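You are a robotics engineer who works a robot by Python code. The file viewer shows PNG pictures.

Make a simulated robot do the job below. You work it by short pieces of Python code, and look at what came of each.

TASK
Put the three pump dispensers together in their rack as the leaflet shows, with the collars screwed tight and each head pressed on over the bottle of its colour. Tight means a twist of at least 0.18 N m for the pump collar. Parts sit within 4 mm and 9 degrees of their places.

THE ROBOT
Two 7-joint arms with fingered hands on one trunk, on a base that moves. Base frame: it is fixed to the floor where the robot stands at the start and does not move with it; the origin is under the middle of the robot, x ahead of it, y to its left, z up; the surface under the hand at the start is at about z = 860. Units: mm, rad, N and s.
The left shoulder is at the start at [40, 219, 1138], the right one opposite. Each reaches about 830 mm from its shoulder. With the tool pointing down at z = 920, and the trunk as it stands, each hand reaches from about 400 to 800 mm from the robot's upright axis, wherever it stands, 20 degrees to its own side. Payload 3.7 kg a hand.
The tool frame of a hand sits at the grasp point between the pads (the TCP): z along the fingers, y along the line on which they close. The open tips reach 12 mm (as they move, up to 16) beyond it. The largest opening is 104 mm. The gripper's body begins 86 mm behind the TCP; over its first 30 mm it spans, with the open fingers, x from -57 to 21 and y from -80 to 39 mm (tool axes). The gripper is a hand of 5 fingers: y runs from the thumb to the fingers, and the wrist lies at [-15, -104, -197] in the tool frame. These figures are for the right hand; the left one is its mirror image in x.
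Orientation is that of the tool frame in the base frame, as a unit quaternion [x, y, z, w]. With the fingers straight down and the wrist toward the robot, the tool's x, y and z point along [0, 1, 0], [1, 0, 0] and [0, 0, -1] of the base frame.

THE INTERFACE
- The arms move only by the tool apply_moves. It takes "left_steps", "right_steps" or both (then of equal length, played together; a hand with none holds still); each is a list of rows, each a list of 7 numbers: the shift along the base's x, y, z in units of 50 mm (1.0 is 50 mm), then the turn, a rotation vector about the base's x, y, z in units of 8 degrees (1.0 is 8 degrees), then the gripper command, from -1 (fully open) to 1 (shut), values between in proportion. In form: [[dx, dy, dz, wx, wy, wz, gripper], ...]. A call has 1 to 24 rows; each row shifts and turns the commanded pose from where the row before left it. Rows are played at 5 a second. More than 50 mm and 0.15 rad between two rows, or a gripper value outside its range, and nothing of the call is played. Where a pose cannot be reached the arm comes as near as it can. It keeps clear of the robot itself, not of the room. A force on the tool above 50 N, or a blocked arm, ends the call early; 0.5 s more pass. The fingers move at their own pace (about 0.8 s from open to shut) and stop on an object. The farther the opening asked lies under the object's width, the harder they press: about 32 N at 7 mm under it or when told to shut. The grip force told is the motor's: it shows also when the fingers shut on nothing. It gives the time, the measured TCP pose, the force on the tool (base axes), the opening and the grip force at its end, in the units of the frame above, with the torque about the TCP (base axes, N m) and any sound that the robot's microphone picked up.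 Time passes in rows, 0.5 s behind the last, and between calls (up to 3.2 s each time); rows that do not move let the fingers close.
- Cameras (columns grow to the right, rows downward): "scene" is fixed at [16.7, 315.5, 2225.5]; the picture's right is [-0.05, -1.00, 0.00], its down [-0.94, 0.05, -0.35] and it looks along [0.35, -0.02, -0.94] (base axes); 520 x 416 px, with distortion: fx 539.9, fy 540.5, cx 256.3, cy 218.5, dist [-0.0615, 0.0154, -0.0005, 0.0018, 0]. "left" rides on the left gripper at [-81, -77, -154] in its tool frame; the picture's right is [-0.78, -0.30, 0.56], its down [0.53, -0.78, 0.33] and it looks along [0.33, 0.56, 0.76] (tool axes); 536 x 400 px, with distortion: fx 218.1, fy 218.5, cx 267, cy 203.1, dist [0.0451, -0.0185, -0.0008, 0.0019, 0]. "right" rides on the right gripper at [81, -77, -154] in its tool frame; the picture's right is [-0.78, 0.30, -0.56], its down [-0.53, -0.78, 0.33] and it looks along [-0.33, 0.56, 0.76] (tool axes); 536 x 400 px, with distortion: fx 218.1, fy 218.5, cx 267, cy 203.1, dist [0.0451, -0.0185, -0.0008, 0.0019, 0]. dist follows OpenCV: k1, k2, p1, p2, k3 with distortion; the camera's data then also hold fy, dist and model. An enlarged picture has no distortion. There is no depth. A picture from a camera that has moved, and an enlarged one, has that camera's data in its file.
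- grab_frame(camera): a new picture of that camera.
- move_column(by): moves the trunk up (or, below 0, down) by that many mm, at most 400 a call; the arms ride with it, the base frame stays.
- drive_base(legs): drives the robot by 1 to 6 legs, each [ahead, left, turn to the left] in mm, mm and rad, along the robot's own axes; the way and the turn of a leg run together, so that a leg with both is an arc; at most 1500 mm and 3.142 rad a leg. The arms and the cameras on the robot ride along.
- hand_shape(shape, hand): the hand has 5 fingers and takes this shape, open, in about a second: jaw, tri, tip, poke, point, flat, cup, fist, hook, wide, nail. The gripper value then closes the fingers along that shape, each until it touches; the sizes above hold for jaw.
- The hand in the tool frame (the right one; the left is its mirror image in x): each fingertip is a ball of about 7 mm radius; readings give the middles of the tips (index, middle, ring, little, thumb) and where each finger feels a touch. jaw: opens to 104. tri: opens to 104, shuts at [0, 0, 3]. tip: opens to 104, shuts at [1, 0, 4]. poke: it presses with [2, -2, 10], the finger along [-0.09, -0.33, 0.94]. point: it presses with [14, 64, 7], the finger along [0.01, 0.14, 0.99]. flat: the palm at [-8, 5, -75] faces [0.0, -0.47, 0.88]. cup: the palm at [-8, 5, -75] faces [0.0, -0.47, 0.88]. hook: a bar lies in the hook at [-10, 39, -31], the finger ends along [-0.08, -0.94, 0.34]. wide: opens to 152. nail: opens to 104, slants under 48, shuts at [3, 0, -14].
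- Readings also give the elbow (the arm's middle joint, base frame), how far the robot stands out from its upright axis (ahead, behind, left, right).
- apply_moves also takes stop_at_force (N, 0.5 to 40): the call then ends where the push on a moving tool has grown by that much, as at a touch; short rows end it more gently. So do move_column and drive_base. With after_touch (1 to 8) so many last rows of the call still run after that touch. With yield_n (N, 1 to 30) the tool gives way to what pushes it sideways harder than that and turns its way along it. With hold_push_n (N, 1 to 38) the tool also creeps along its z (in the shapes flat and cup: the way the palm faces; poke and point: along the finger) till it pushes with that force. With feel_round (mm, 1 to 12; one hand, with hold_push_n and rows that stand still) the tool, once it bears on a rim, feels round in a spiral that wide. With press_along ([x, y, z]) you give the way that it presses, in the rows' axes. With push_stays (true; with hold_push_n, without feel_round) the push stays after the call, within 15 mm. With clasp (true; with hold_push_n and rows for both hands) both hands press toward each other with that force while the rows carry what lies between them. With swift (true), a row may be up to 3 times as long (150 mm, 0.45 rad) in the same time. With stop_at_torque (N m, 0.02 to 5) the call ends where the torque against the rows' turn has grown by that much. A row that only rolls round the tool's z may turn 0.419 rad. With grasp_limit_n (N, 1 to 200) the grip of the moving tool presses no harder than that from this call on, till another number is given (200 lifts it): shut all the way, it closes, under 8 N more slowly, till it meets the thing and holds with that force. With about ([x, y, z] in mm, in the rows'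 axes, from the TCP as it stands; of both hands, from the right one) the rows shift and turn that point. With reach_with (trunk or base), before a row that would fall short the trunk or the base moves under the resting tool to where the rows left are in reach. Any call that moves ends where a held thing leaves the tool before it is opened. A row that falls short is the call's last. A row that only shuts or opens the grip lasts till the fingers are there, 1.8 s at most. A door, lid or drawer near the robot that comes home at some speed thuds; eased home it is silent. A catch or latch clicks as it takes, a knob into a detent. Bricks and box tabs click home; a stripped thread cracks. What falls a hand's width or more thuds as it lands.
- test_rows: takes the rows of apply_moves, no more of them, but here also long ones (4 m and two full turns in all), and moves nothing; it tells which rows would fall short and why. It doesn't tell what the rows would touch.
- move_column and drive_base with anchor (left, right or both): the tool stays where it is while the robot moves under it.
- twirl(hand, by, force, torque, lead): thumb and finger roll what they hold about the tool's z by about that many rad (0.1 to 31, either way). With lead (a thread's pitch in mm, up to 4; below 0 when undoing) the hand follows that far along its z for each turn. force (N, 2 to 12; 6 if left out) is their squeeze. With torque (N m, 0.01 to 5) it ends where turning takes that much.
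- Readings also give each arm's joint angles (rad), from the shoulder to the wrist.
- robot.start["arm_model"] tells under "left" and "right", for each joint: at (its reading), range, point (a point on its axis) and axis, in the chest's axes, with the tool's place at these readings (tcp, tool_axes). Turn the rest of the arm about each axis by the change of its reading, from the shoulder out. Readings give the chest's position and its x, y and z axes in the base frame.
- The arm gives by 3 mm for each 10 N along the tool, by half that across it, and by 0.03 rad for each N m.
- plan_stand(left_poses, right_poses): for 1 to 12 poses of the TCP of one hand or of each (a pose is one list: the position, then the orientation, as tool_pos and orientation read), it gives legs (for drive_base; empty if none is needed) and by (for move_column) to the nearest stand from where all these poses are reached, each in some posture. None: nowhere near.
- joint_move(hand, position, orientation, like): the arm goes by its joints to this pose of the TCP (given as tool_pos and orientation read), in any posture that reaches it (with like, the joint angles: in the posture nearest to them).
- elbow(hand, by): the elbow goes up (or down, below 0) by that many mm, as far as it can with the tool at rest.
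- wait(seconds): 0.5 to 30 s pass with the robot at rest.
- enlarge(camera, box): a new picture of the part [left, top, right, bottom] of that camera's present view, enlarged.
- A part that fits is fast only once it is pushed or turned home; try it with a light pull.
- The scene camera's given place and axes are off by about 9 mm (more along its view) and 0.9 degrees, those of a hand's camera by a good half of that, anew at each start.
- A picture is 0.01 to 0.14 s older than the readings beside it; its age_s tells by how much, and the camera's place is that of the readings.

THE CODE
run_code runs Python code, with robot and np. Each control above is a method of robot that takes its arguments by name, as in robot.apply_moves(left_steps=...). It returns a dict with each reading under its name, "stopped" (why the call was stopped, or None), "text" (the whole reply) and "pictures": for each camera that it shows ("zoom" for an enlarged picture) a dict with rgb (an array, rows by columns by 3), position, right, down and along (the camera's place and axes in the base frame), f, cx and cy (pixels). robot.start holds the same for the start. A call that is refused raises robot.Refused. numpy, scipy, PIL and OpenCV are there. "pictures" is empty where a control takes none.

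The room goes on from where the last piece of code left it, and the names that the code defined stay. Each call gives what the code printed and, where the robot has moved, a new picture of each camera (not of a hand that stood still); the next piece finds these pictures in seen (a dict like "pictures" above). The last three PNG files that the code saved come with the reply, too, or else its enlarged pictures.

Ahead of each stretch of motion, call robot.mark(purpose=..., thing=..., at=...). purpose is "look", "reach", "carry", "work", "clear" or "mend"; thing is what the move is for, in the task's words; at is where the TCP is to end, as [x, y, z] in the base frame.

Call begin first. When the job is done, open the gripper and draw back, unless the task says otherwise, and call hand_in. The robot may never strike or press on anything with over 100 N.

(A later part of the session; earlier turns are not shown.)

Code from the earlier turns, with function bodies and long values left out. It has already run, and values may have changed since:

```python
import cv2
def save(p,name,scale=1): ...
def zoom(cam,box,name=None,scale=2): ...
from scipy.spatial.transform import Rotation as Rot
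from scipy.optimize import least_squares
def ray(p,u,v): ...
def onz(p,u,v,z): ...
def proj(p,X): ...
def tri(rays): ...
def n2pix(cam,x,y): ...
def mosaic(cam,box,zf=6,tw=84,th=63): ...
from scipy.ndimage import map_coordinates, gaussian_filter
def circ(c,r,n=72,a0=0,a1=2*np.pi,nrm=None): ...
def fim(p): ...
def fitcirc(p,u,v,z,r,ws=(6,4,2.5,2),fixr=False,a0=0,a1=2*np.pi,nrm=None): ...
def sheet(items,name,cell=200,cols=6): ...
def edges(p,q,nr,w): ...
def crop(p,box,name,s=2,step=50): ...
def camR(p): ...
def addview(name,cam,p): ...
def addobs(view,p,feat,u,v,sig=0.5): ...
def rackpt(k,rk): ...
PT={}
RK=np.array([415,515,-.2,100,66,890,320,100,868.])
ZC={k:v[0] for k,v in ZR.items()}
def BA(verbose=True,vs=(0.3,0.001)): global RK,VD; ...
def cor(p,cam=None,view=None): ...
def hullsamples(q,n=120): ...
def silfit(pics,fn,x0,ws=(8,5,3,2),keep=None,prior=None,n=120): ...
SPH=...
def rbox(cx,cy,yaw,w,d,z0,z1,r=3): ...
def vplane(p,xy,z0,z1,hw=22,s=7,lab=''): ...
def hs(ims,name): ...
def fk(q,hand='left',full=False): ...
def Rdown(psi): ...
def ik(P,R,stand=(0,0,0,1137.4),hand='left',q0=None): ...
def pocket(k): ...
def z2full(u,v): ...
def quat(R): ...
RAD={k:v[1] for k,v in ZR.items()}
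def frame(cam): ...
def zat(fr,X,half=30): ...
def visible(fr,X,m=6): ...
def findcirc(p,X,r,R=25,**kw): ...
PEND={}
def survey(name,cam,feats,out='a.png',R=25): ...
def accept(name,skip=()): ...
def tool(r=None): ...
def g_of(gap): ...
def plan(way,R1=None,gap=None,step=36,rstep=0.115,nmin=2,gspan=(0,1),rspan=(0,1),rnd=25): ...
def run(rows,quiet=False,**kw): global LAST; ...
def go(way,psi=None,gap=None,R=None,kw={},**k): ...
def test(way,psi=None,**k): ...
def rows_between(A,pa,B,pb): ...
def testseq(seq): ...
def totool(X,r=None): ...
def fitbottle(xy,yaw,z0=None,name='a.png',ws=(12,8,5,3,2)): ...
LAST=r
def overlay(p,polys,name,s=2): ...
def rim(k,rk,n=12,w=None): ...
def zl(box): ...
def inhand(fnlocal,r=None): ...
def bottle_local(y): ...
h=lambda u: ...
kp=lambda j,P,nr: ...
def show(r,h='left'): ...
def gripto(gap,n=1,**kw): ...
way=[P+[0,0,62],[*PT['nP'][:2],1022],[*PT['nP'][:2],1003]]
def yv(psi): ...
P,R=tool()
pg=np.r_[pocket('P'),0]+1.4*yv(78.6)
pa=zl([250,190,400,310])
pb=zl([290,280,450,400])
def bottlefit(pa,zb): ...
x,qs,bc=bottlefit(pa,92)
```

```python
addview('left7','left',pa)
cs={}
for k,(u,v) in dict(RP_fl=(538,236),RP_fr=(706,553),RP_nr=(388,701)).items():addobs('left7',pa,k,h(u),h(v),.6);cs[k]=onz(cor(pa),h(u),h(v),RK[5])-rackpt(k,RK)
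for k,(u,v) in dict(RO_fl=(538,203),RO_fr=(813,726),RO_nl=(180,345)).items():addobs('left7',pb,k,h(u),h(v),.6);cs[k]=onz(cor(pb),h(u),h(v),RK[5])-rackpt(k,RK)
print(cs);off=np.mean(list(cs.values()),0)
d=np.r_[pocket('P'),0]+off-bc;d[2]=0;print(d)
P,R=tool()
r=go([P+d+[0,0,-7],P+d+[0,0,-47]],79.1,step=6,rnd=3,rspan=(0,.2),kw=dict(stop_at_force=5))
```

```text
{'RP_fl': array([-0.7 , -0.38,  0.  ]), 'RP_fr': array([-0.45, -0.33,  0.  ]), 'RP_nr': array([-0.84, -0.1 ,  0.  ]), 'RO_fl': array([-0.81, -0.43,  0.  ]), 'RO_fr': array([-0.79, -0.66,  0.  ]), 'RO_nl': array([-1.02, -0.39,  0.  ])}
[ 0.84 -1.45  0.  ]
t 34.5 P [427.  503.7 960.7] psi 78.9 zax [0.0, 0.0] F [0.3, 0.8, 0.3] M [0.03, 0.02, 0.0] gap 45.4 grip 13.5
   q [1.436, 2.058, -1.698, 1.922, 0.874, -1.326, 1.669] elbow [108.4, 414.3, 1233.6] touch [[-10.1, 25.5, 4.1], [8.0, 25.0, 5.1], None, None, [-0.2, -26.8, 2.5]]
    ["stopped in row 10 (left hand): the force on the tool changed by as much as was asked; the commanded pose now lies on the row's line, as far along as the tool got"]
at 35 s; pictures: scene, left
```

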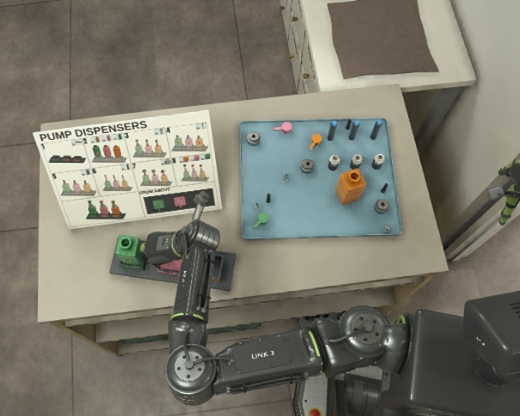

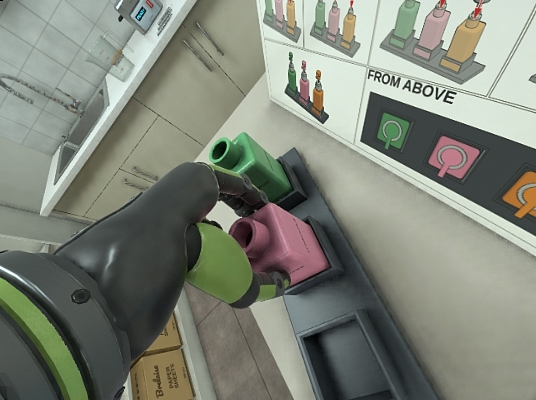

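```python
BA(verbose=False,vs=(0.8,0.0015))
robot.mark(purpose='clear',thing='pink bottle',at=[427,504,1020])
gripto(70,quiet=True)
robot.mark(purpose='reach',thing='orange bottle',at=[597,26,953])
P,R=tool();c=np.r_[PT['nO'][:2],0]+1.4*yv(17.3);way=[P+[0,0,64],c+[0,0,1024],c+[0,0,1003]]
r=go(way,17.3,gap=76,rnd=[18,18],rspan=(.15,.9),gspan=(.3,.8))
x,f=fitbottle(PT['nO'][:2],17.3)
survey('left8','left',['t1','t2','t3','b1','b2','b3','hP','hO','c2','c3','p2','p3'],'b.png',R=12)
```

```text
t 40.1 P [ 600.1   26.6 1002.8] psi 17.6 zax [0.003, 0.0] F [0.9, -0.5, 0.1] M [0.02, -0.02, -0.03] gap 76.5 grip 0.0
   q [1.45, 0.949, -1.473, 2.07, 0.86, -1.662, 1.635] elbow [416.4, 291.0, 1191.5] touch None
box [ 17.8  596.96  26.28 860.11] 0.16239342928715506 rim [596.79  25.9  984.38] 14.451949239876718 0.2128307106953383
t1 d [-1.09 -0.18] r 6.20 e 0.25
t2 d [-1.    0.02] r 6.19 e 0.25
t3 d [-1.06  0.22] r 6.20 e 0.27
b1 d [-0.65 -0.31] r 6.75 e 0.08
b2 d [-0.63 -0.12] r 6.76 e 0.13
b3 d [-0.66  0.15] r 6.75 e 0.10
hP d [-1.05 -0.62] r 13.74 e 0.20
hO d [-0.51 -0.56] r 13.60 e 0.25
c2 d [-0.5  -0.49] r 5.69 e 0.03
c3 d [-0.22  0.09] r 5.51 e 0.12
p2 d [-0.45  0.1 ] r 4.69 e 0.21
p3 d [ 1.72 -2.41] r 5.39 e 0.40
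at 40 s; pictures: scene, left, a.png, b.png
```

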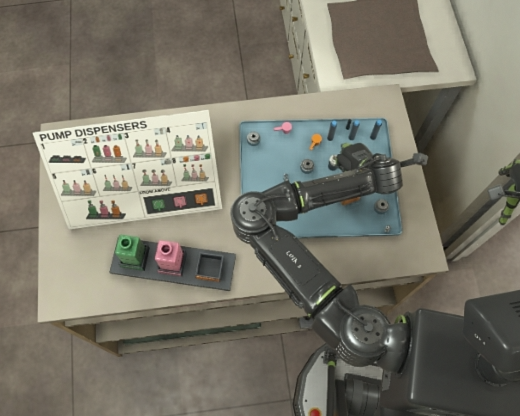

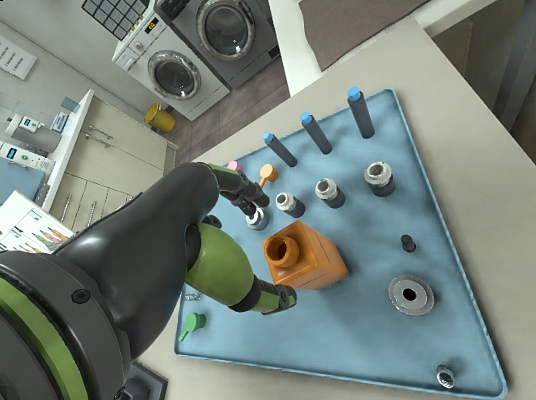

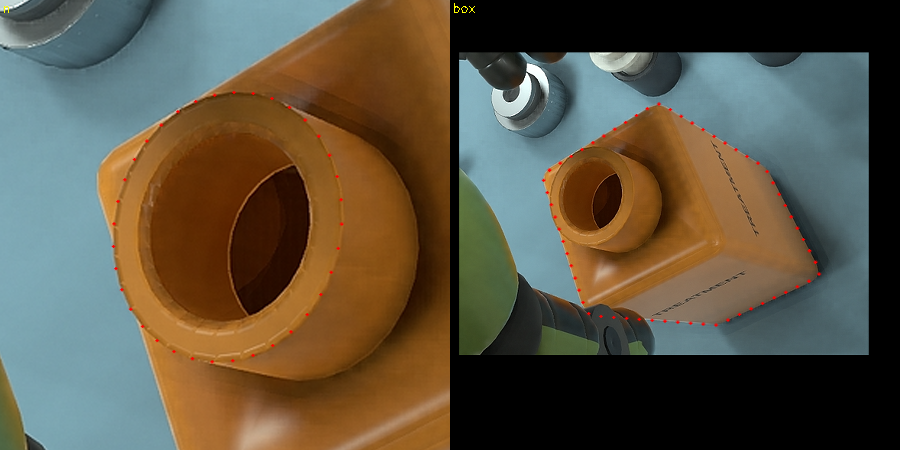

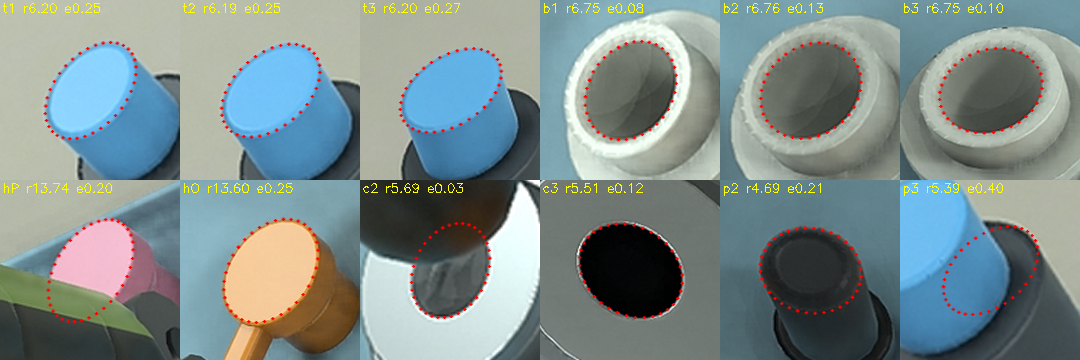

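```python
accept('left8',skip=('p3','hP','c2'))
r=go(np.array([596.9,26.1,953])+1.4*yv(17.7),17.7,step=22)
r=gripto(40,2)
robot.mark(purpose='carry',thing='orange bottle',at=[*pocket('O').round().tolist(),961])
P,R=tool();pg=np.r_[pocket('O'),0]+1.4*yv(78.6)
way=[P+[0,0,68],pg+[0,0,1022],pg+[0,0,1003]]
rows=plan(way,Rdown(78.9),rnd=[22,14],rspan=(.1,.9));t=robot.test_rows(left_steps=rows)['text'];print(t)
if t.startswith('every'):
    r=run(rows)
    pa=zl([250,190,400,310]);x,qs,bc=bottlefit(pa,92)
    overlay(cor(pa),[rim('O',RK)[0],qs[0],rim('B',RK,30)[0],rim('P',RK)[0]],'a.png')
```

```text
t 41.3 P [598.3  26.2 953.2] psi 17.4 zax [-0.002, 0.001] F [-0.6, 0.1, -1.0] M [-0.03, -0.04, 0.0] gap 76.5 grip 0.0
   q [1.323, 0.942, -1.522, 2.046, 0.728, -1.576, 1.689] elbow [412.7, 289.3, 1177.2] touch None
t 42.6 P [598.8  26.  952.8] psi 17.4 zax [0.0, 0.0] F [0.5, -0.3, -0.6] M [-0.03, 0.0, 0.0] gap 46.5 grip 14.4
   q [1.323, 0.942, -1.522, 2.042, 0.726, -1.574, 1.688] elbow [412.7, 289.3, 1177.2] touch [[-8.2, 25.3, 4.3], [9.2, 25.4, 3.9], None, None, [0.2, -26.9, 3.1]]
every row is in reach
left fingertips at the last pose, as now bent (base frame): [[420.0, 436.0, 999.0], [403.0, 439.0, 999.0], [380.0, 406.0, 1062.0], [369.0, 407.0, 1068.0], [400.0, 377.0, 1000.0]]
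t 46.2 P [ 407.5  407.9 1004.6] psi 79.2 zax [-0.001, -0.006] F [-0.4, 0.3, -0.3] M [0.03, 0.0, -0.01] gap 45.8 grip 14.3
   q [1.36, 2.082, -1.501, 2.267, 0.958, -1.597, 1.869] elbow [101.6, 413.7, 1247.4] touch [[-8.9, 25.0, 4.0], [9.3, 25.1, 3.8], None, None, [1.1, -26.7, 2.6]]
in hand [-0.84 -0.5   0.46  0.04 -0.11] bottom [408.35 406.6  912.61]
at 46 s; pictures: scene, left, a.png
```

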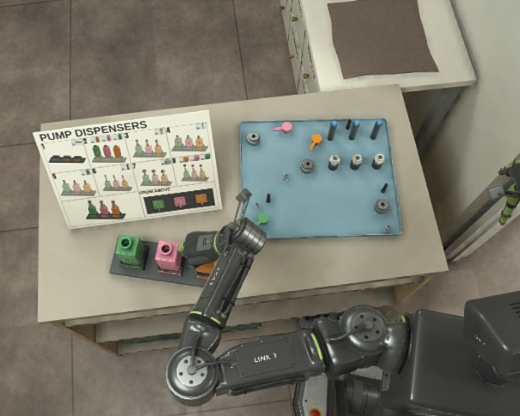

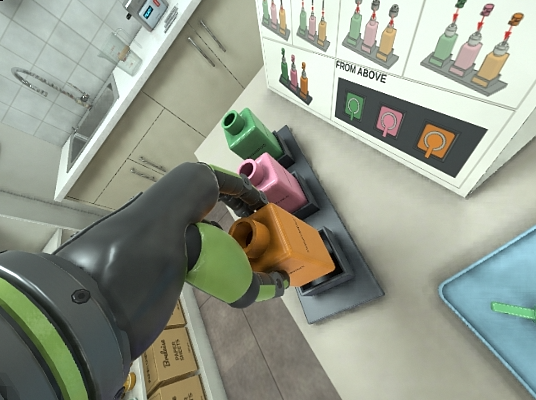

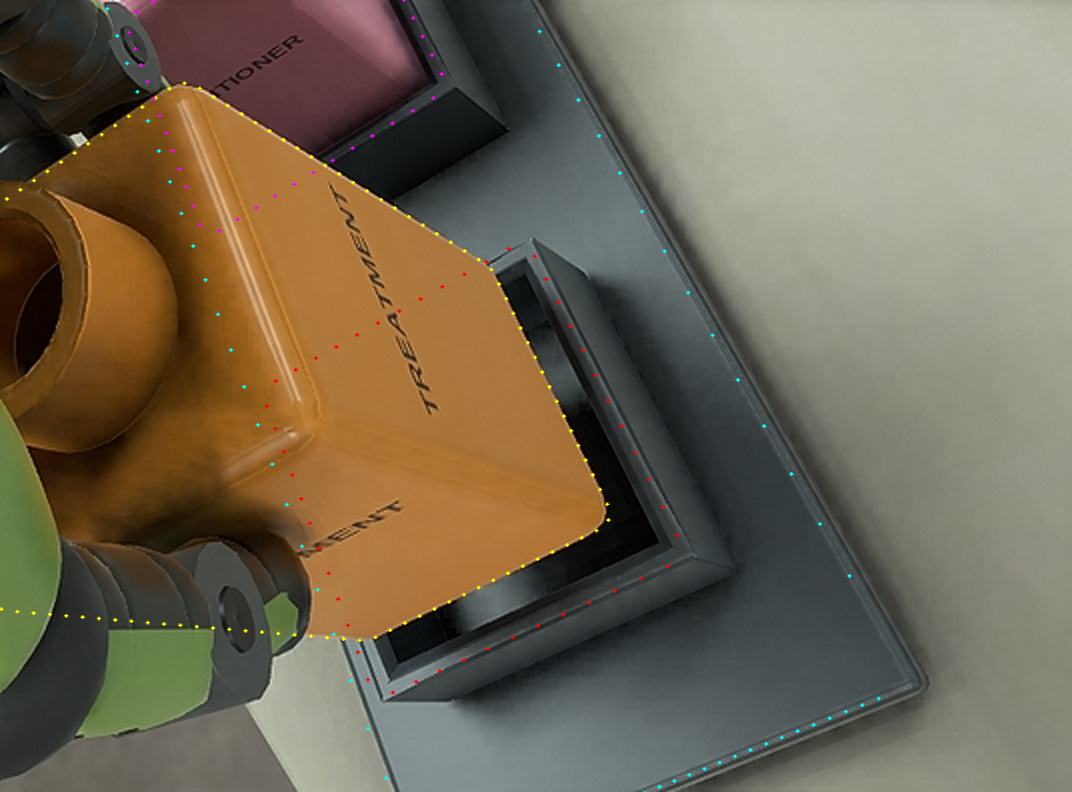

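```python
addview('left9','left',pa)
cs={}
for k,(u,v) in dict(RO_fl=(532,239),RO_fr=(695,556),RO_nr=(383,700),RP_fr=(455,86)).items():addobs('left9',pa,k,h(u),h(v),.6);cs[k]=onz(cor(pa),h(u),h(v),RK[5])-rackpt(k,RK)
print(cs);off=np.mean(list(cs.values()),0)
d=np.r_[pocket('O'),0]+off-bc;d[2]=0;print(d)
P,R=tool()
r=go([P+d+[0,0,-8],P+d+[0,0,-49]],79.1,step=6,rnd=3,rspan=(0,.2),kw=dict(stop_at_force=5))
```

```text
{'RO_fl': array([ 0.92, -0.85,  0.  ]), 'RO_fr': array([ 1.  , -0.63,  0.  ]), 'RO_nr': array([ 1.36, -0.83,  0.  ]), 'RP_fr': array([ 1.26, -0.67,  0.  ])}
[-0.28 -1.04  0.  ]
t 49.0 P [406.  407.5 960.6] psi 79.2 zax [0.0, 0.002] F [0.1, 0.9, 0.6] M [-0.01, -0.01, 0.01] gap 46.1 grip 14.1
   q [1.307, 2.046, -1.637, 2.257, 0.852, -1.496, 1.984] elbow [113.4, 418.1, 1249.2] touch [[-7.8, 24.9, 3.8], [8.7, 24.9, 4.0], None, None, [0.1, -27.3, 2.3]]
    ["stopped in row 11 (left hand): the force on the tool changed by as much as was asked; the commanded pose now lies on the row's line, as far along as the tool got"]
at 49 s; pictures: scene, left
```

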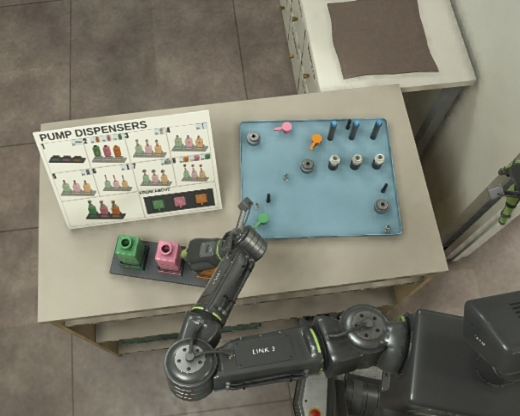

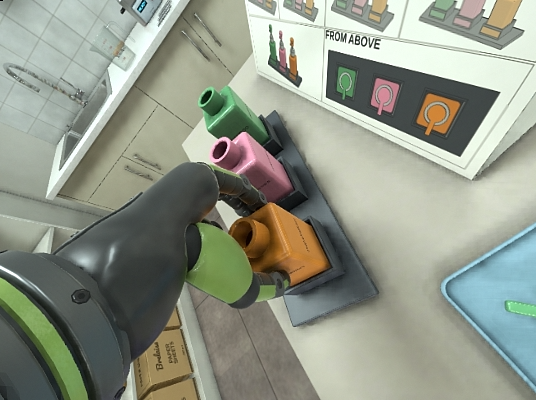

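```python
robot.mark(purpose='clear',thing='orange bottle',at=[406,407,1020])
gripto(70,quiet=True)
robot.mark(purpose='reach',thing='pump body',at=[687,56,906])
P,R=tool();c=np.r_[PT['b1'][:2],0]+1.0*yv(15);way=[P+[0,0,62],c+[-20,20,1010],c+[0,0,975],c+[0,0,932]]
r=go(way,15,gap=44,rnd=[18,40,20],rspan=(.15,.8),gspan=(.3,.7));print(r['left_fingertips'])
survey('left10','left',['t1','t2','t3','b1','b2','b3','hO','c3','p2','p3'],'b.png',R=16)
pa=zl([205,160,345,320]);ft=np.array(r['left_fingertips'])
overlay(cor(pa),[hullsamples(proj(cor(pa),inhand(ft[i]+7*SPH)),30)[0] for i in(0,1,4)],'a.png')
```

```text
t 54.6 P [686.7  54.1 933.2] psi 15.0 zax [0.0, 0.0] F [0.0, 0.0, 1.2] M [-0.02, 0.03, 0.02] gap 44.7 grip 0.0
   q [1.244, 0.909, -1.412, 1.698, 0.724, -1.346, 1.395] elbow [412.9, 285.2, 1160.4] touch None
[[-8.4, 28.9, 3.7], [8.8, 29.4, 3.6], [24.7, -6.9, -54.4], [36.5, -7.5, -62.3], [0.6, -30.5, 2.8]]
t1 d [-1.73 -0.1 ] r 6.14 e 0.24
t2 d [-1.82  0.01] r 6.19 e 0.33
t3 d [-1.85  0.25] r 6.20 e 0.39
b1 d [-1.49 -0.26] r 6.76 e 0.10
b2 d [-1.45 -0.05] r 6.76 e 0.14
b3 d [-1.48  0.16] r 6.75 e 0.14
hO d [-1.62 -0.38] r 13.81 e 0.29
p2 d [-1.05  0.18] r 4.68 e 0.58
p3 d [-2.31 -1.95] r 4.95 e 0.43
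at 55 s; pictures: scene, left, b.png, a.png
```

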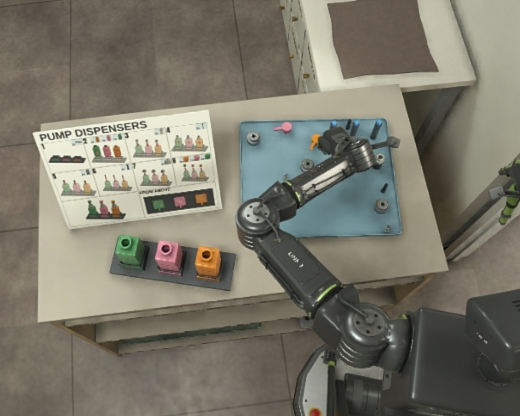

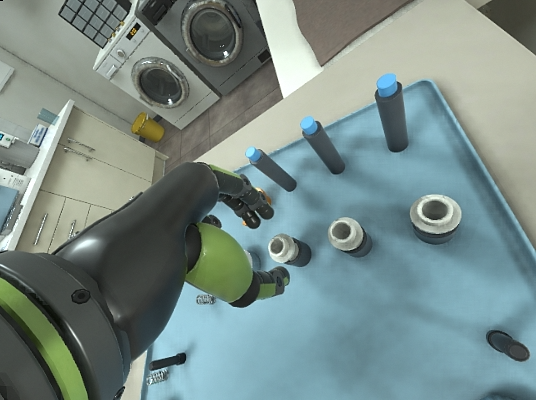

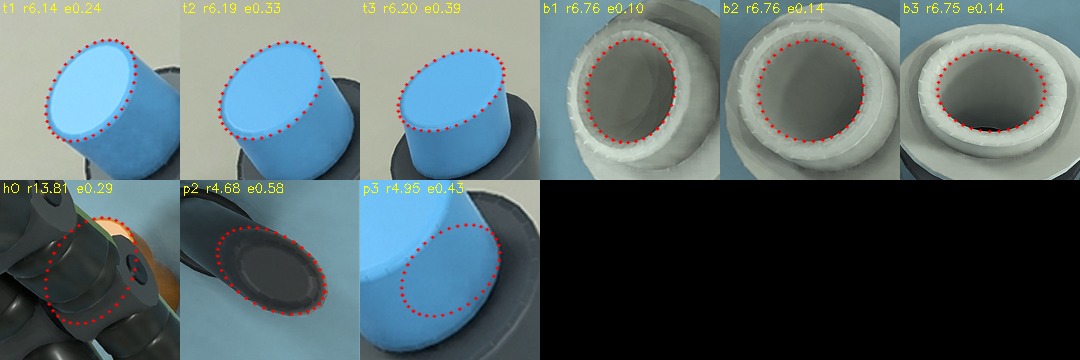

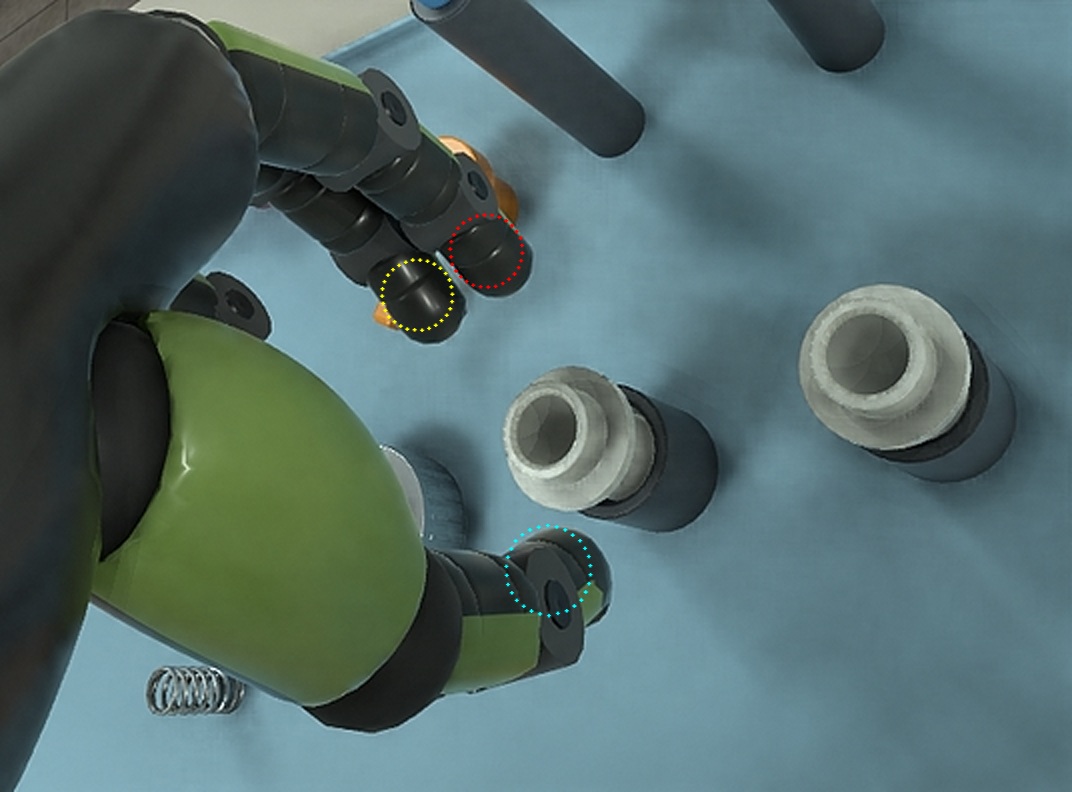

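```python
accept('left10',skip=('p3','hO','p2'))
c=PEND['left10'][1]['b1'][1]['c']
r=go([c[0],c[1],907],15,step=12)
r=gripto(15,2,grasp_limit_n=8);print(r['left_fingertips'])
pa=zl([225,195,325,295]);save(pa,'a.png',2)
survey('left11','left',['t1','t2','t3','b1','b2','b3'],'b.png',R=16)
```

```text
t 55.8 P [685.9  55.4 905.9] psi 15.0 zax [0.0, 0.0] F [-0.5, 0.4, 0.1] M [-0.01, -0.02, -0.02] gap 44.7 grip 0.1
   q [1.194, 0.899, -1.424, 1.669, 0.679, -1.297, 1.417] elbow [411.8, 276.2, 1145.6] touch None
t 57.3 P [686.2  55.7 906.3] psi 15.0 zax [0.0, 0.0] F [0.4, 0.0, 0.5] M [-0.01, -0.03, 0.02] gap 16.8 grip 8.3
   q [1.194, 0.899, -1.424, 1.669, 0.679, -1.299, 1.417] elbow [411.8, 276.2, 1145.6] touch [[-5.7, 10.3, -0.6], [4.5, 9.5, 1.6], None, None, [0.1, -9.8, -2.8]]
[[-7.8, 11.8, 2.4], [7.6, 12.9, 3.6], [24.3, -7.5, -60.5], [35.7, -8.0, -66.8], [-0.9, -13.6, 1.8]]
t1 d [0.75 0.11] r 6.14 e 0.26
t2 d [ 0.56 -0.2 ] r 6.23 e 0.46
t3 d [ 0.43 -0.39] r 6.30 e 0.55
b1 d [ 2.23 -0.19] r 7.05 e 0.55
b2 d [ 0.28 -0.29] r 6.78 e 0.19
b3 d [ 0.29 -0.37] r 6.77 e 0.16
at 57 s; pictures: scene, left, a.png, b.png
```

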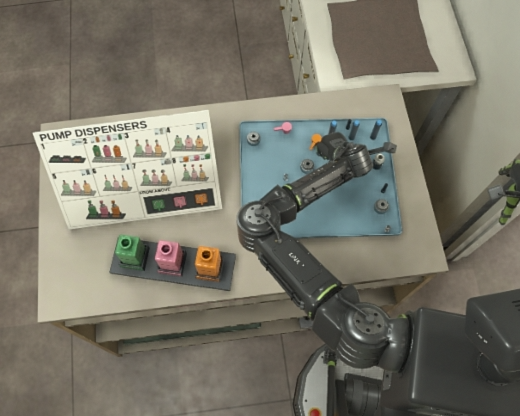

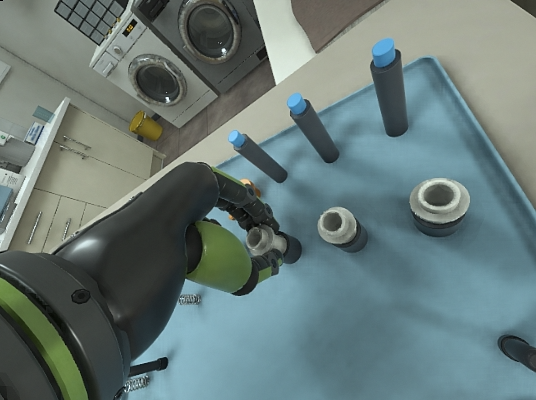

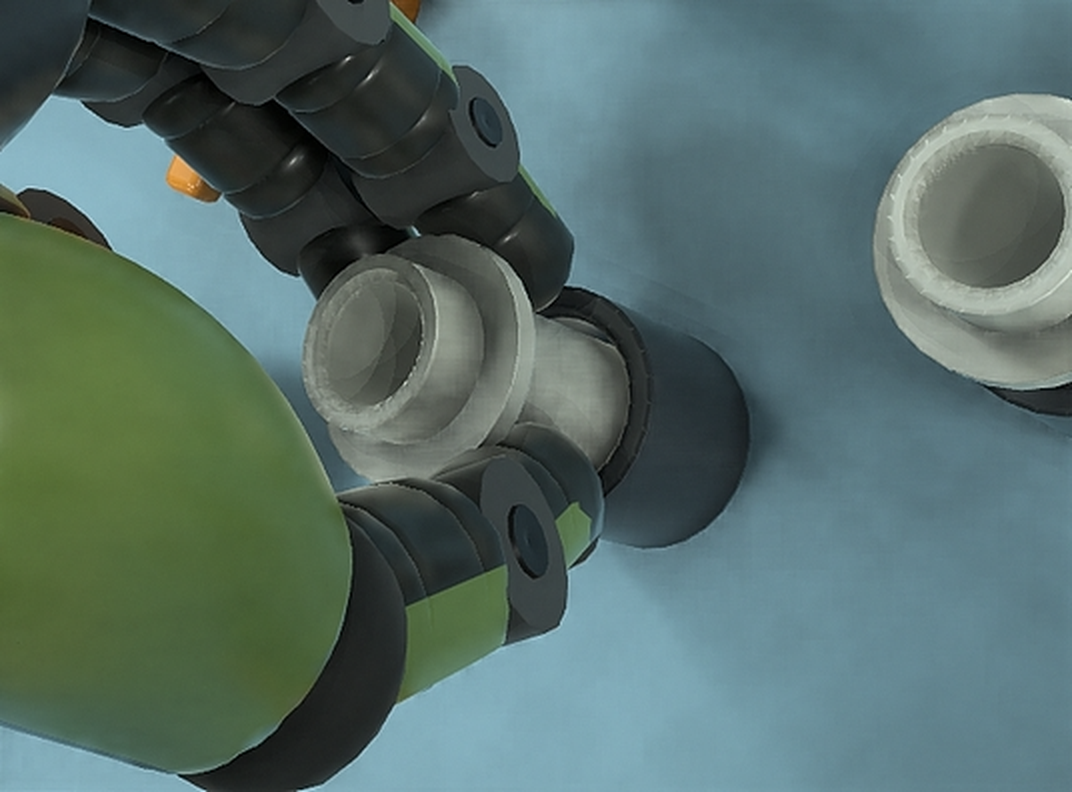

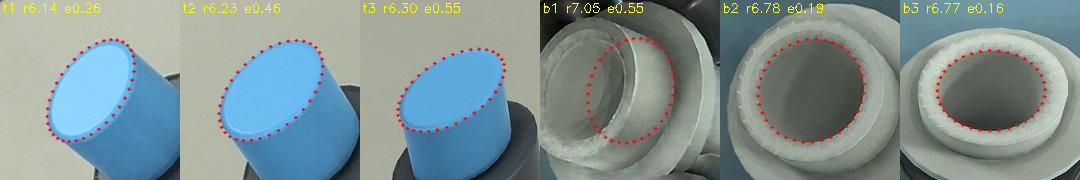

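```python
accept('left11',skip=('b1',))
ZC['m']=ZC['n']+8.0;RAD['m']=14.47
for k in 'GPO': PT['m'+k]=np.r_[pocket(k),ZC['m']]
survey('scene4','scene',['mG','mP','mO'],'c.png',R=8)
for k in 'GPO':PT['m'+k]=PEND['scene4'][1]['m'+k][1]['c']
robot.mark(purpose='carry',thing='pump body',at=[446,602,1010])
P,R=tool();c=np.r_[PT['mG'][:2],0]
way=[P+[0,0,45],[640,130,1050,],c+[10,-60,1058],c+[0,0,1056],c+[0,0,1039]]
r=go(way,65,rnd=[15,50,30,10],rspan=(.12,.85))
pa=zl([225,195,335,305]);save(pa,'a.png',2)
```

```text
mG d [ 0.97 -0.45] r 14.24 e 0.13
mP d [ 0.51 -0.46] r 14.28 e 0.15
mO d [0.17 0.07] r 14.29 e 0.13
t 62.2 P [ 444.9  599.8 1038.5] psi 65.0 zax [0.0, 0.0] F [0.9, -0.2, 0.9] M [0.01, 0.0, 0.03] gap 14.2 grip 2.2
   q [1.374, 2.058, -1.438, 1.536, 1.127, -1.141, 1.005] elbow [107.4, 414.3, 1248.7] touch [[-4.9, 9.1, 0.4], [6.5, 8.9, 2.7], None, None, [1.4, -10.9, -1.5]]
at 62 s; pictures: scene, left, c.png, a.png
```

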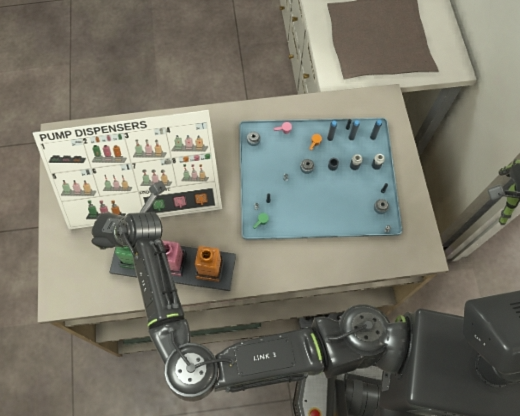

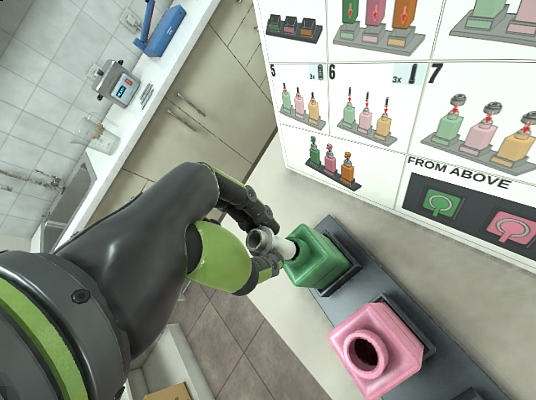

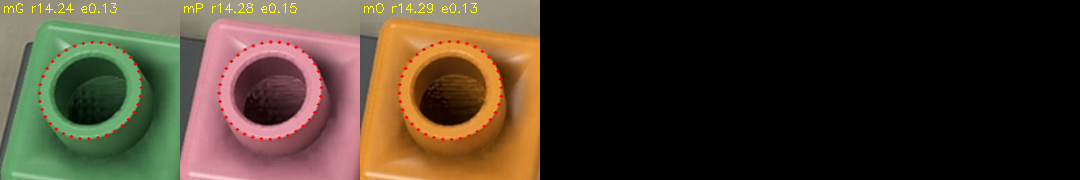

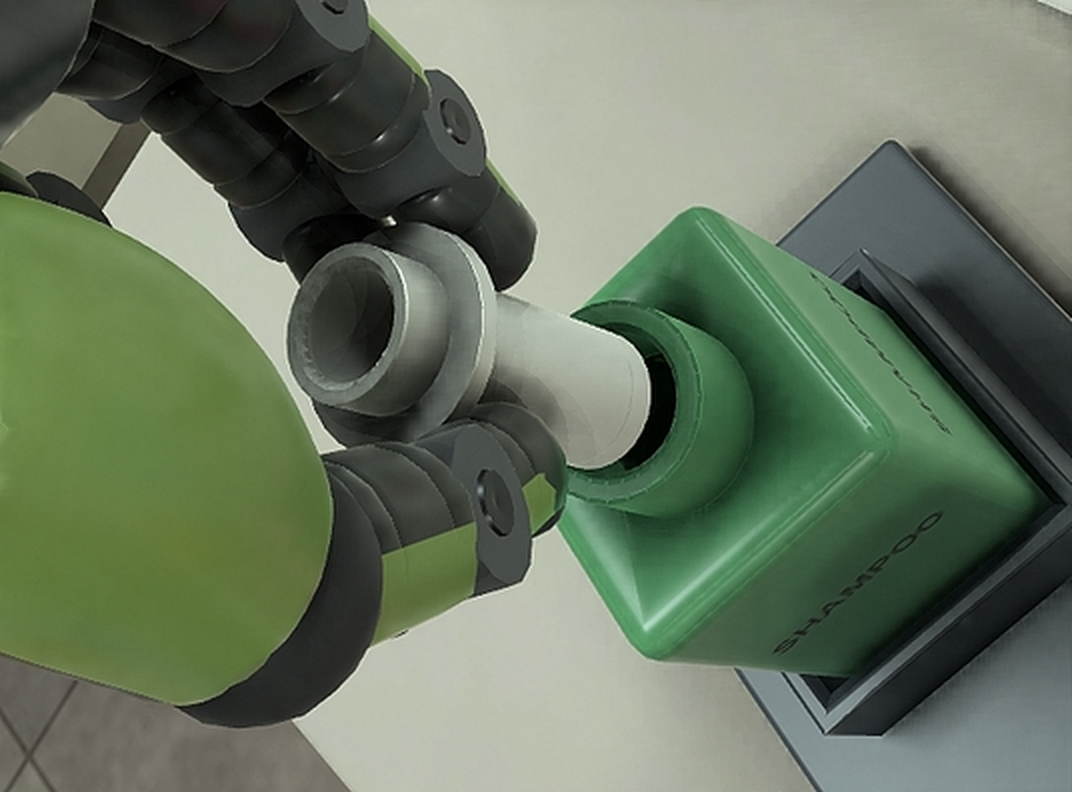

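```python
def axR(t): return Rot.from_euler('xy',t,degrees=True).as_matrix()
def partsamples(model,B,t,cam,n=48):
    """model: cyl list (r,h0,h1), rings (r,h); returns local points and tangents that the camera can see"""
    Rm=axR(t);c=(cam-B)@Rm;P=[];T=[]
    a=np.linspace(0,2*np.pi,n,endpoint=False)
    rings=model.get('rings')
    if rings is None: rings=[(r,h_) for r,h0,h1 in model['cyl'] for h_ in(h0,h1)]
    for r,h_ in rings:
        P.append(np.stack([r*np.cos(a),r*np.sin(a),0*a+h_],1));T.append(np.stack([-np.sin(a),np.cos(a),0*a],1))
    d=np.hypot(c[0],c[1]);a0=np.arctan2(c[1],c[0])
    for r,h0,h1 in model.get('sides',model['cyl']):
        hh=np.arange(h0+.7,h1-.5,1.0)
        for s in(-1,1):
            b=a0+s*np.arccos(min(1,r/d));P.append(np.stack([0*hh+r*np.cos(b),0*hh+r*np.sin(b),hh],1));T.append(np.tile([0,0,1.],(len(hh),1)))
    P=np.vstack(P);T=np.vstack(T);D=c-P;D/=np.linalg.norm(D,axis=1)[:,None]
    Q=P[:,None]+D[:,None]*np.arange(.4,70,.4)[None,:,None];rr=np.hypot(Q[...,0],Q[...,1]);hid=np.zeros(len(P),bool)
    for r,h0,h1 in model['cyl']: hid|=((rr<r-.12)&(Q[...,2]>h0+.05)&(Q[...,2]<h1-.05)).any(1)
    return P[~hid],T[~hid]
def fitpart(p,model,B0,t0=(0,0),sig=(5,5,5,5,5),ws=(10,6,4,2.5,2),masks=(),search=0):
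    x0=np.r_[B0,t0].astype(float);x=x0.copy();H,W=p['rgb'].shape[:2]
    def prep(x):
        L,T=partsamples(model,x[:3],x[3:],p['position']);Rm=axR(x[3:])
        q=proj(p,L@Rm.T+x[:3]);t=proj(p,(L+.05*T)@Rm.T+x[:3])-q;t/=np.linalg.norm(t,axis=1)[:,None]
        ok=(q[:,0]>3)&(q[:,1]>3)&(q[:,0]<W-4)&(q[:,1]<H-4)
        for m in masks: ok&=np.array([cv2.pointPolygonTest(np.array(m,np.float32),(float(a),float(b)),False)<0 for a,b in q])
        return L[ok],q[ok],np.stack([t[:,1],-t[:,0]],1)[ok]
    if search:
        L,q,nr=prep(x);f=fim(p);d=np.arange(-search,search+.1,1.);DX,DY=np.meshgrid(d,d);XX=q[:,0][:,None,None]+DX;YY=q[:,1][:,None,None]+DY
        S=0
        for c in f:
            c=gaussian_filter(c,1.2);S=S+(map_coordinates(cv2.Sobel(c,cv2.CV_32F,1,0),[YY,XX],order=1)*nr[:,0,None,None]+map_coordinates(cv2.Sobel(c,cv2.CV_32F,0,1),[YY,XX],order=1)*nr[:,1,None,None])**2
        S=(S**.25).mean(0);i=np.unravel_index(S.argmax(),S.shape);c=L.mean(0)@axR(x[3:]).T+x[:3]
        u,v=proj(p,c)[0]+[DX[i],DY[i]];x[:3]+=onz(p,u,v,c[2])-c
    for w in ws:
        L,q,nr=prep(x);e,g=edges(p,q,nr,w);wt=np.clip(g/np.median(g),0,1.2)
        def f(y): return np.r_[wt*((proj(p,L@axR(y[3:]).T+y[:3])-e)*nr).sum(1),(y-x0)/np.array(sig)*2]
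        s=least_squares(f,x,loss='cauchy',f_scale=max(.6,w/4),x_scale='jac');x=s.x
    L,q,nr=prep(x)
    return dict(B=x[:3],t=x[3:],ax=axR(x[3:])[:,2],q=q,res=np.median(abs(s.fun[:-5])),model=model)
def silh(p,f,grow=.4):
    return [cv2.convexHull(proj(p,np.vstack([circ([0,0,h0],r+grow,24),circ([0,0,h1],r+grow,24)])@axR(f['t']).T+f['B']).astype(np.float32))[:,0] for r,h0,h1 in f['model']['cyl']]
def fingermasks(p,r=None,rad=8.6):
    ft=np.array((r or LAST)['left_fingertips'])+[0,0,VZ[0]];out=[]
    for i,back in((4,[-2,-14,-26]),(0,[0,14,-24])):
        out.append(cv2.convexHull(proj(p,inhand(np.vstack([ft[i]+rad*SPH,ft[i]+back+(rad+3)*SPH]),r)).astype(np.float32))[:,0])
    return out
VZ=[3.]
BODY=dict(cyl=[(9.4,0,39),(14,39,42),(9.3,42,50)],rings=[(9.4,0),(14,39),(14,42),(9.3,50),(6.75,50)])
NECK=dict(cyl=[(14.47,-18,0)],rings=[(14.47,0),(14.47,-18)])
pc=cor(pa);P,R=tool();fm=fingermasks(pc)
fb=fitpart(pc,BODY,P+[0,0,-36],masks=fm[:1],search=25,ws=(14,10,6,4,2.5,2))
print('body',fb['B'],fb['t'],fb['res'],'in tool',totool(fb['B']),totool(fb['B']+39*fb['ax']))
fn=fitpart(pc,NECK,PT['mG'],sig=(5,5,3,.05,.05),masks=fm[:1]+silh(pc,fb),search=20)
print('neck',fn['B'],fn['res'],fn['B']-PT['mG'])
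overlay(pc,[fb['q'],fn['q'],fm[0]],'a.png')
```

```text
body [ 447.28  598.33 1003.95] [-5.11 -3.22] 0.18558433044196843 in tool [-2.78 -0.33 34.55] [ 0.66  1.9  -4.24]
neck [446.71 601.67 994.18] 0.18374447921526768 [-0.87 -0.07  1.81]
at 62 s; pictures: a.png
```

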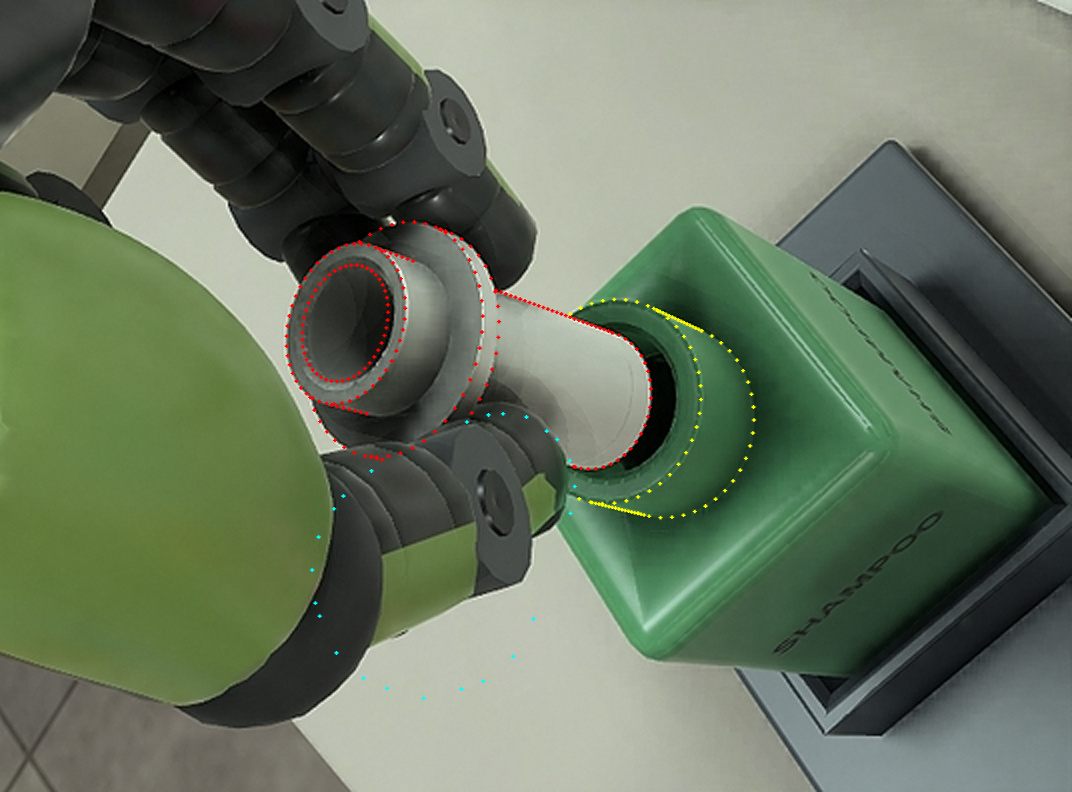

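```python
def ringfit(p,B,t,model,k,fixh=False,masks=(),ws=(6,4,2.5,2)):
    """refit radius and height of ring k on a known axis"""
    r,h_=model['rings'][k];m=dict(cyl=model['cyl'],rings=[(r,h_)],sides=[(1,0,0)])
    L,T=partsamples(m,B,t,p['position'],96);U=L[:,:2]/r;Rm=axR(t);x=np.array([r,h_],float);H,W=p['rgb'].shape[:2]
    X=lambda y:np.c_[U*y[0],np.full(len(U),y[1])]@Rm.T+B
    for w in ws:
        q=proj(p,X(x));tt=proj(p,X(x)+.05*T@Rm.T)-q;tt/=np.linalg.norm(tt,axis=1)[:,None];nr=np.stack([tt[:,1],-tt[:,0]],1)
        e,g=edges(p,q,nr,w);wt=np.clip(g/np.median(g),0,1.2)*((q[:,0]>3)&(q[:,1]>3)&(q[:,0]<W-4)&(q[:,1]<H-4))
        for mk in masks: wt*=np.array([cv2.pointPolygonTest(np.array(mk,np.float32),(float(a),float(b)),False)<0 for a,b in q])
        x=least_squares(lambda y:np.r_[wt*((proj(p,X(y))-e)*nr).sum(1),(y[1]-h_)*(100 if fixh else .05)],x,loss='cauchy',f_scale=max(.6,w/4)).x
    return x,proj(p,X(x))
items=[]
for vn,k in(('left10','b1'),('left10','b2'),('left11','b2'),('left11','b3'),('left4','b1'),('left3','b1')):
    p,f=PEND[vn][1][k];p=cor(p);f=fitcirc(p,*f['uv'],ZC['b'],6.76,ws=(2,1.5));B=f['c']-[0,0,50];out=[];qs=[]
    for j in(1,2,3):
        x,q=ringfit(p,B,(0,0),BODY,j);out.append(x.round(2).tolist());qs.append(q)
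    print(vn,k,round(f['r'],2),out);items.append((p,np.vstack(qs),k))
sheet(items,'a.png',380,3)
```

```text
left10 b1 6.76 [[13.86, 39.89], [13.89, 42.87], [9.35, 50.7]]
left10 b2 6.76 [[13.91, 39.98], [14.24, 41.55], [9.34, 50.36]]
left11 b2 6.78 [[13.97, 39.95], [14.37, 41.63], [9.3, 50.14]]
left11 b3 6.77 [[13.97, 40.11], [14.3, 41.96], [9.37, 50.91]]
left4 b1 6.77 [[13.93, 40.01], [13.92, 42.82], [9.38, 50.93]]
left3 b1 6.75 [[13.87, 39.94], [13.88, 42.85], [9.34, 50.85]]
at 62 s; pictures: a.png
```

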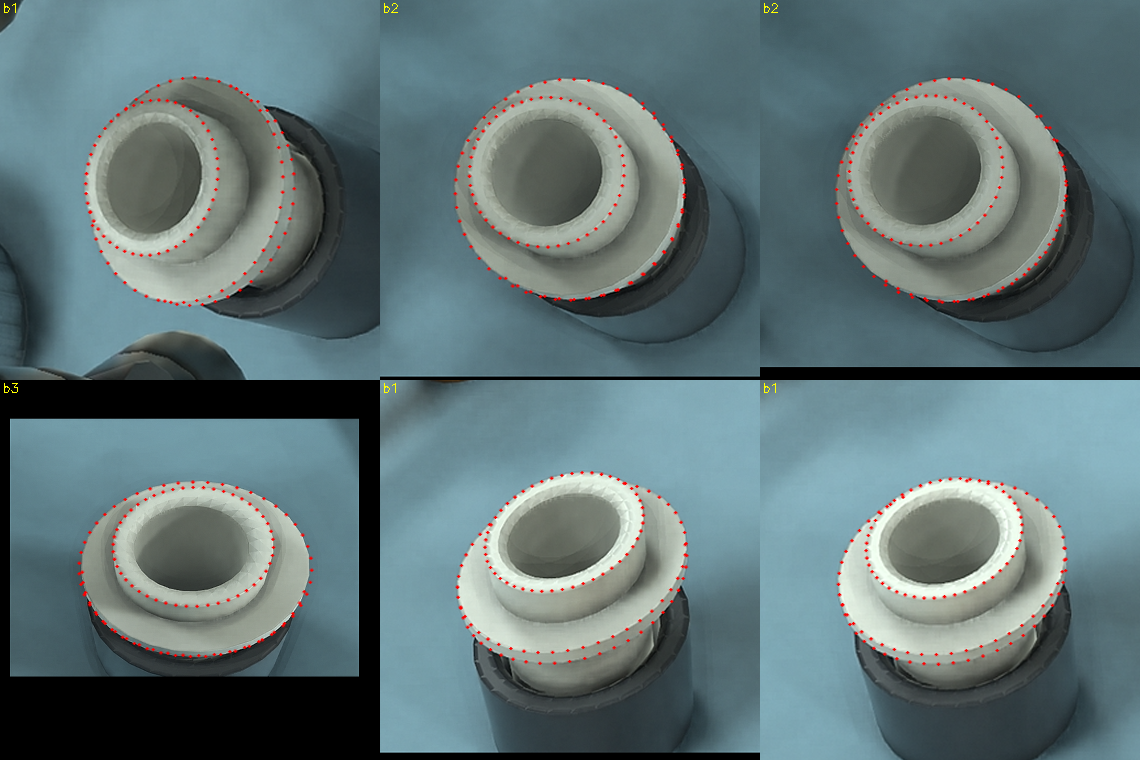

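```python
BODY=dict(cyl=[(9.37,0,40),(13.9,40,42.85),(9.35,42.85,50.85)],rings=[(9.37,0),(13.9,40),(13.9,42.85),(9.35,50.85),(6.76,50)])
top=dict(cyl=BODY['cyl'],rings=BODY['rings'][1:],sides=[(9.37,4,40),(9.35,42.85,50.85)])
pa=zl([236,208,316,272]);pc=cor(pa);fm=fingermasks(pc,rad=9.5)
fb=fitpart(pc,top,fb['B']-fb['ax'],fb['t'],masks=fm[:1],ws=(8,6,4,2.5,2),sig=(9,9,9,9,9))
print('body',fb['B'],fb['t'],fb['res'],'in tool',totool(fb['B']),totool(fb['B']+40*fb['ax']))
x,q=ringfit(pc,fb['B'],fb['t'],BODY,0,masks=fm[:1],ws=(12,8,4,2));print(x)
fb2=fitpart(pc,BODY,fb['B'],fb['t'],masks=fm[:1],ws=(8,6,4,2.5,2),sig=(9,9,9,9,9));print(fb2['B'],fb2['t'],fb2['res'])
fn=fitpart(pc,NECK,fn['B'],sig=(5,5,3,.05,.05),masks=fm[:1]+silh(pc,fb));print('neck',fn['B'],fn['res'])
overlay(pc,[fb['q'],fn['q'],q],'a.png')
survey('left12','left',['mP'],'b.png',R=25)
p,f=PEND['left12'][1]['mP'];f=fitpart(cor(p),NECK,f['c'],sig=(5,5,3,.05,.05));print(f['B'],f['res'])
```

```text
body [ 447.55  597.63 1003.53] [-5.45 -3.29] 0.15467358994385008 in tool [-3.31 -0.85 34.97] [ 0.36  1.63 -4.79]
[9.34 1.34]
[ 447.13  598.86 1002.9 ] [-4.52 -2.97] 0.20794592916057933
neck [446.71 601.68 994.04] 0.2625751293226223
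mP d [-1.56 -0.04] r 14.51 e 0.27
[426.24 503.67 993.99] 0.32842997395341367
at 62 s; pictures: a.png, b.png
```

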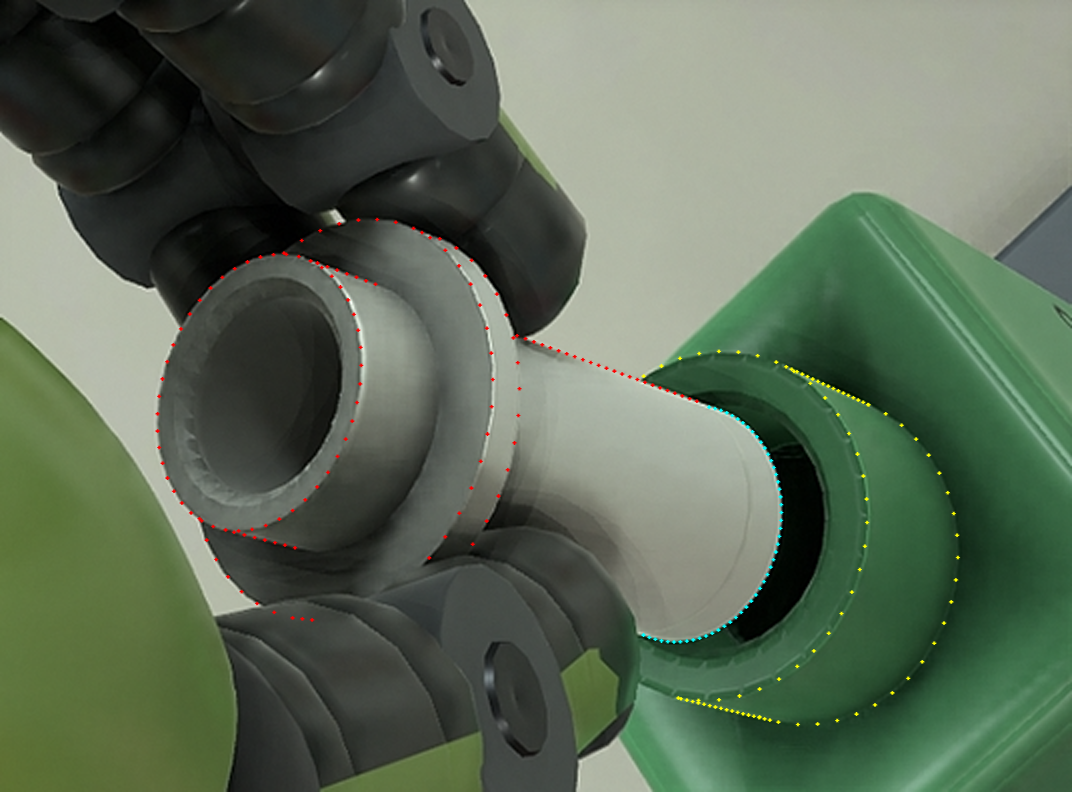

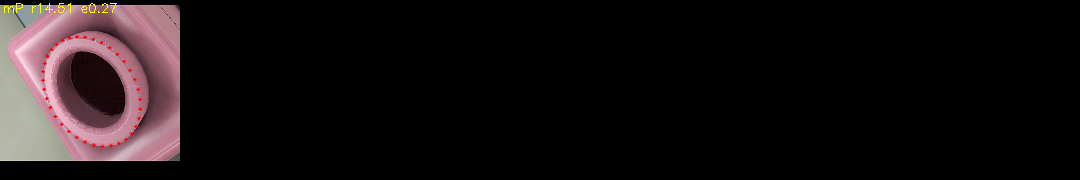

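```python
def upright(ax):
    v=np.cross(ax,[0,0,1.]);s=np.linalg.norm(v)
    return np.eye(3) if s<1e-9 else Rot.from_rotvec(v/s*np.arcsin(s)).as_matrix()
def aligned(B,ax,target,frac=1.):
    """tool pose that puts the part's foot B upright at target"""
    P,R=tool();Q=Rot.from_rotvec(frac*Rot.from_matrix(upright(ax)).as_rotvec()).as_matrix()
    return np.array(target)+Q@(P-B),Q@R
P1,R1=aligned(fb['B'],fb['ax'],fn['B']+[0,0,4]);print(P1,tool()[0])
r=go(P1,R=R1,step=6,rstep=.06)
pa=zl([236,208,316,272]);pc=cor(pa);fm=fingermasks(pc,rad=9.5)
BODY['rings'][0]=(9.34,1.34)
B0=inhand(np.array([-3.31,-.85,34.97]))
fb=fitpart(pc,BODY,B0,(0,0),masks=fm[:1],ws=(8,6,4,2.5,2),sig=(9,9,9,9,9),search=10);print('body',fb['B'],fb['t'],fb['res'],totool(fb['B']))
fn=fitpart(pc,NECK,fn['B'],sig=(5,5,1,.05,.05),masks=fm[:1]+silh(pc,fb),search=15);print('neck',fn['B'],fn['res'])
overlay(pc,[fb['q'],fn['q']],'a.png')
```

```text
[ 446.07  600.51 1033.15] [ 444.9  599.8 1038.5]
t 63.1 P [ 448.8  602.2 1033.7] psi 65.0 zax [-0.051, 0.095] F [0.3, 0.2, 0.6] M [0.01, 0.01, -0.01] gap 12.3 grip 1.1
   q [1.332, 2.035, -1.452, 1.581, 1.007, -1.157, 1.089] elbow [117.6, 415.9, 1250.5] touch [[-4.7, 8.9, -0.7], [5.4, 9.0, 2.7], None, None, [0.3, -11.7, -3.3]]
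body [447.69 603.03 996.84] [-1.5  -1.44] 0.4975422825442846 [-1.82 -2.11 36.78]
neck [445.49 600.93 992.66] 0.17364696562429993
at 63 s; pictures: scene, left, a.png
```

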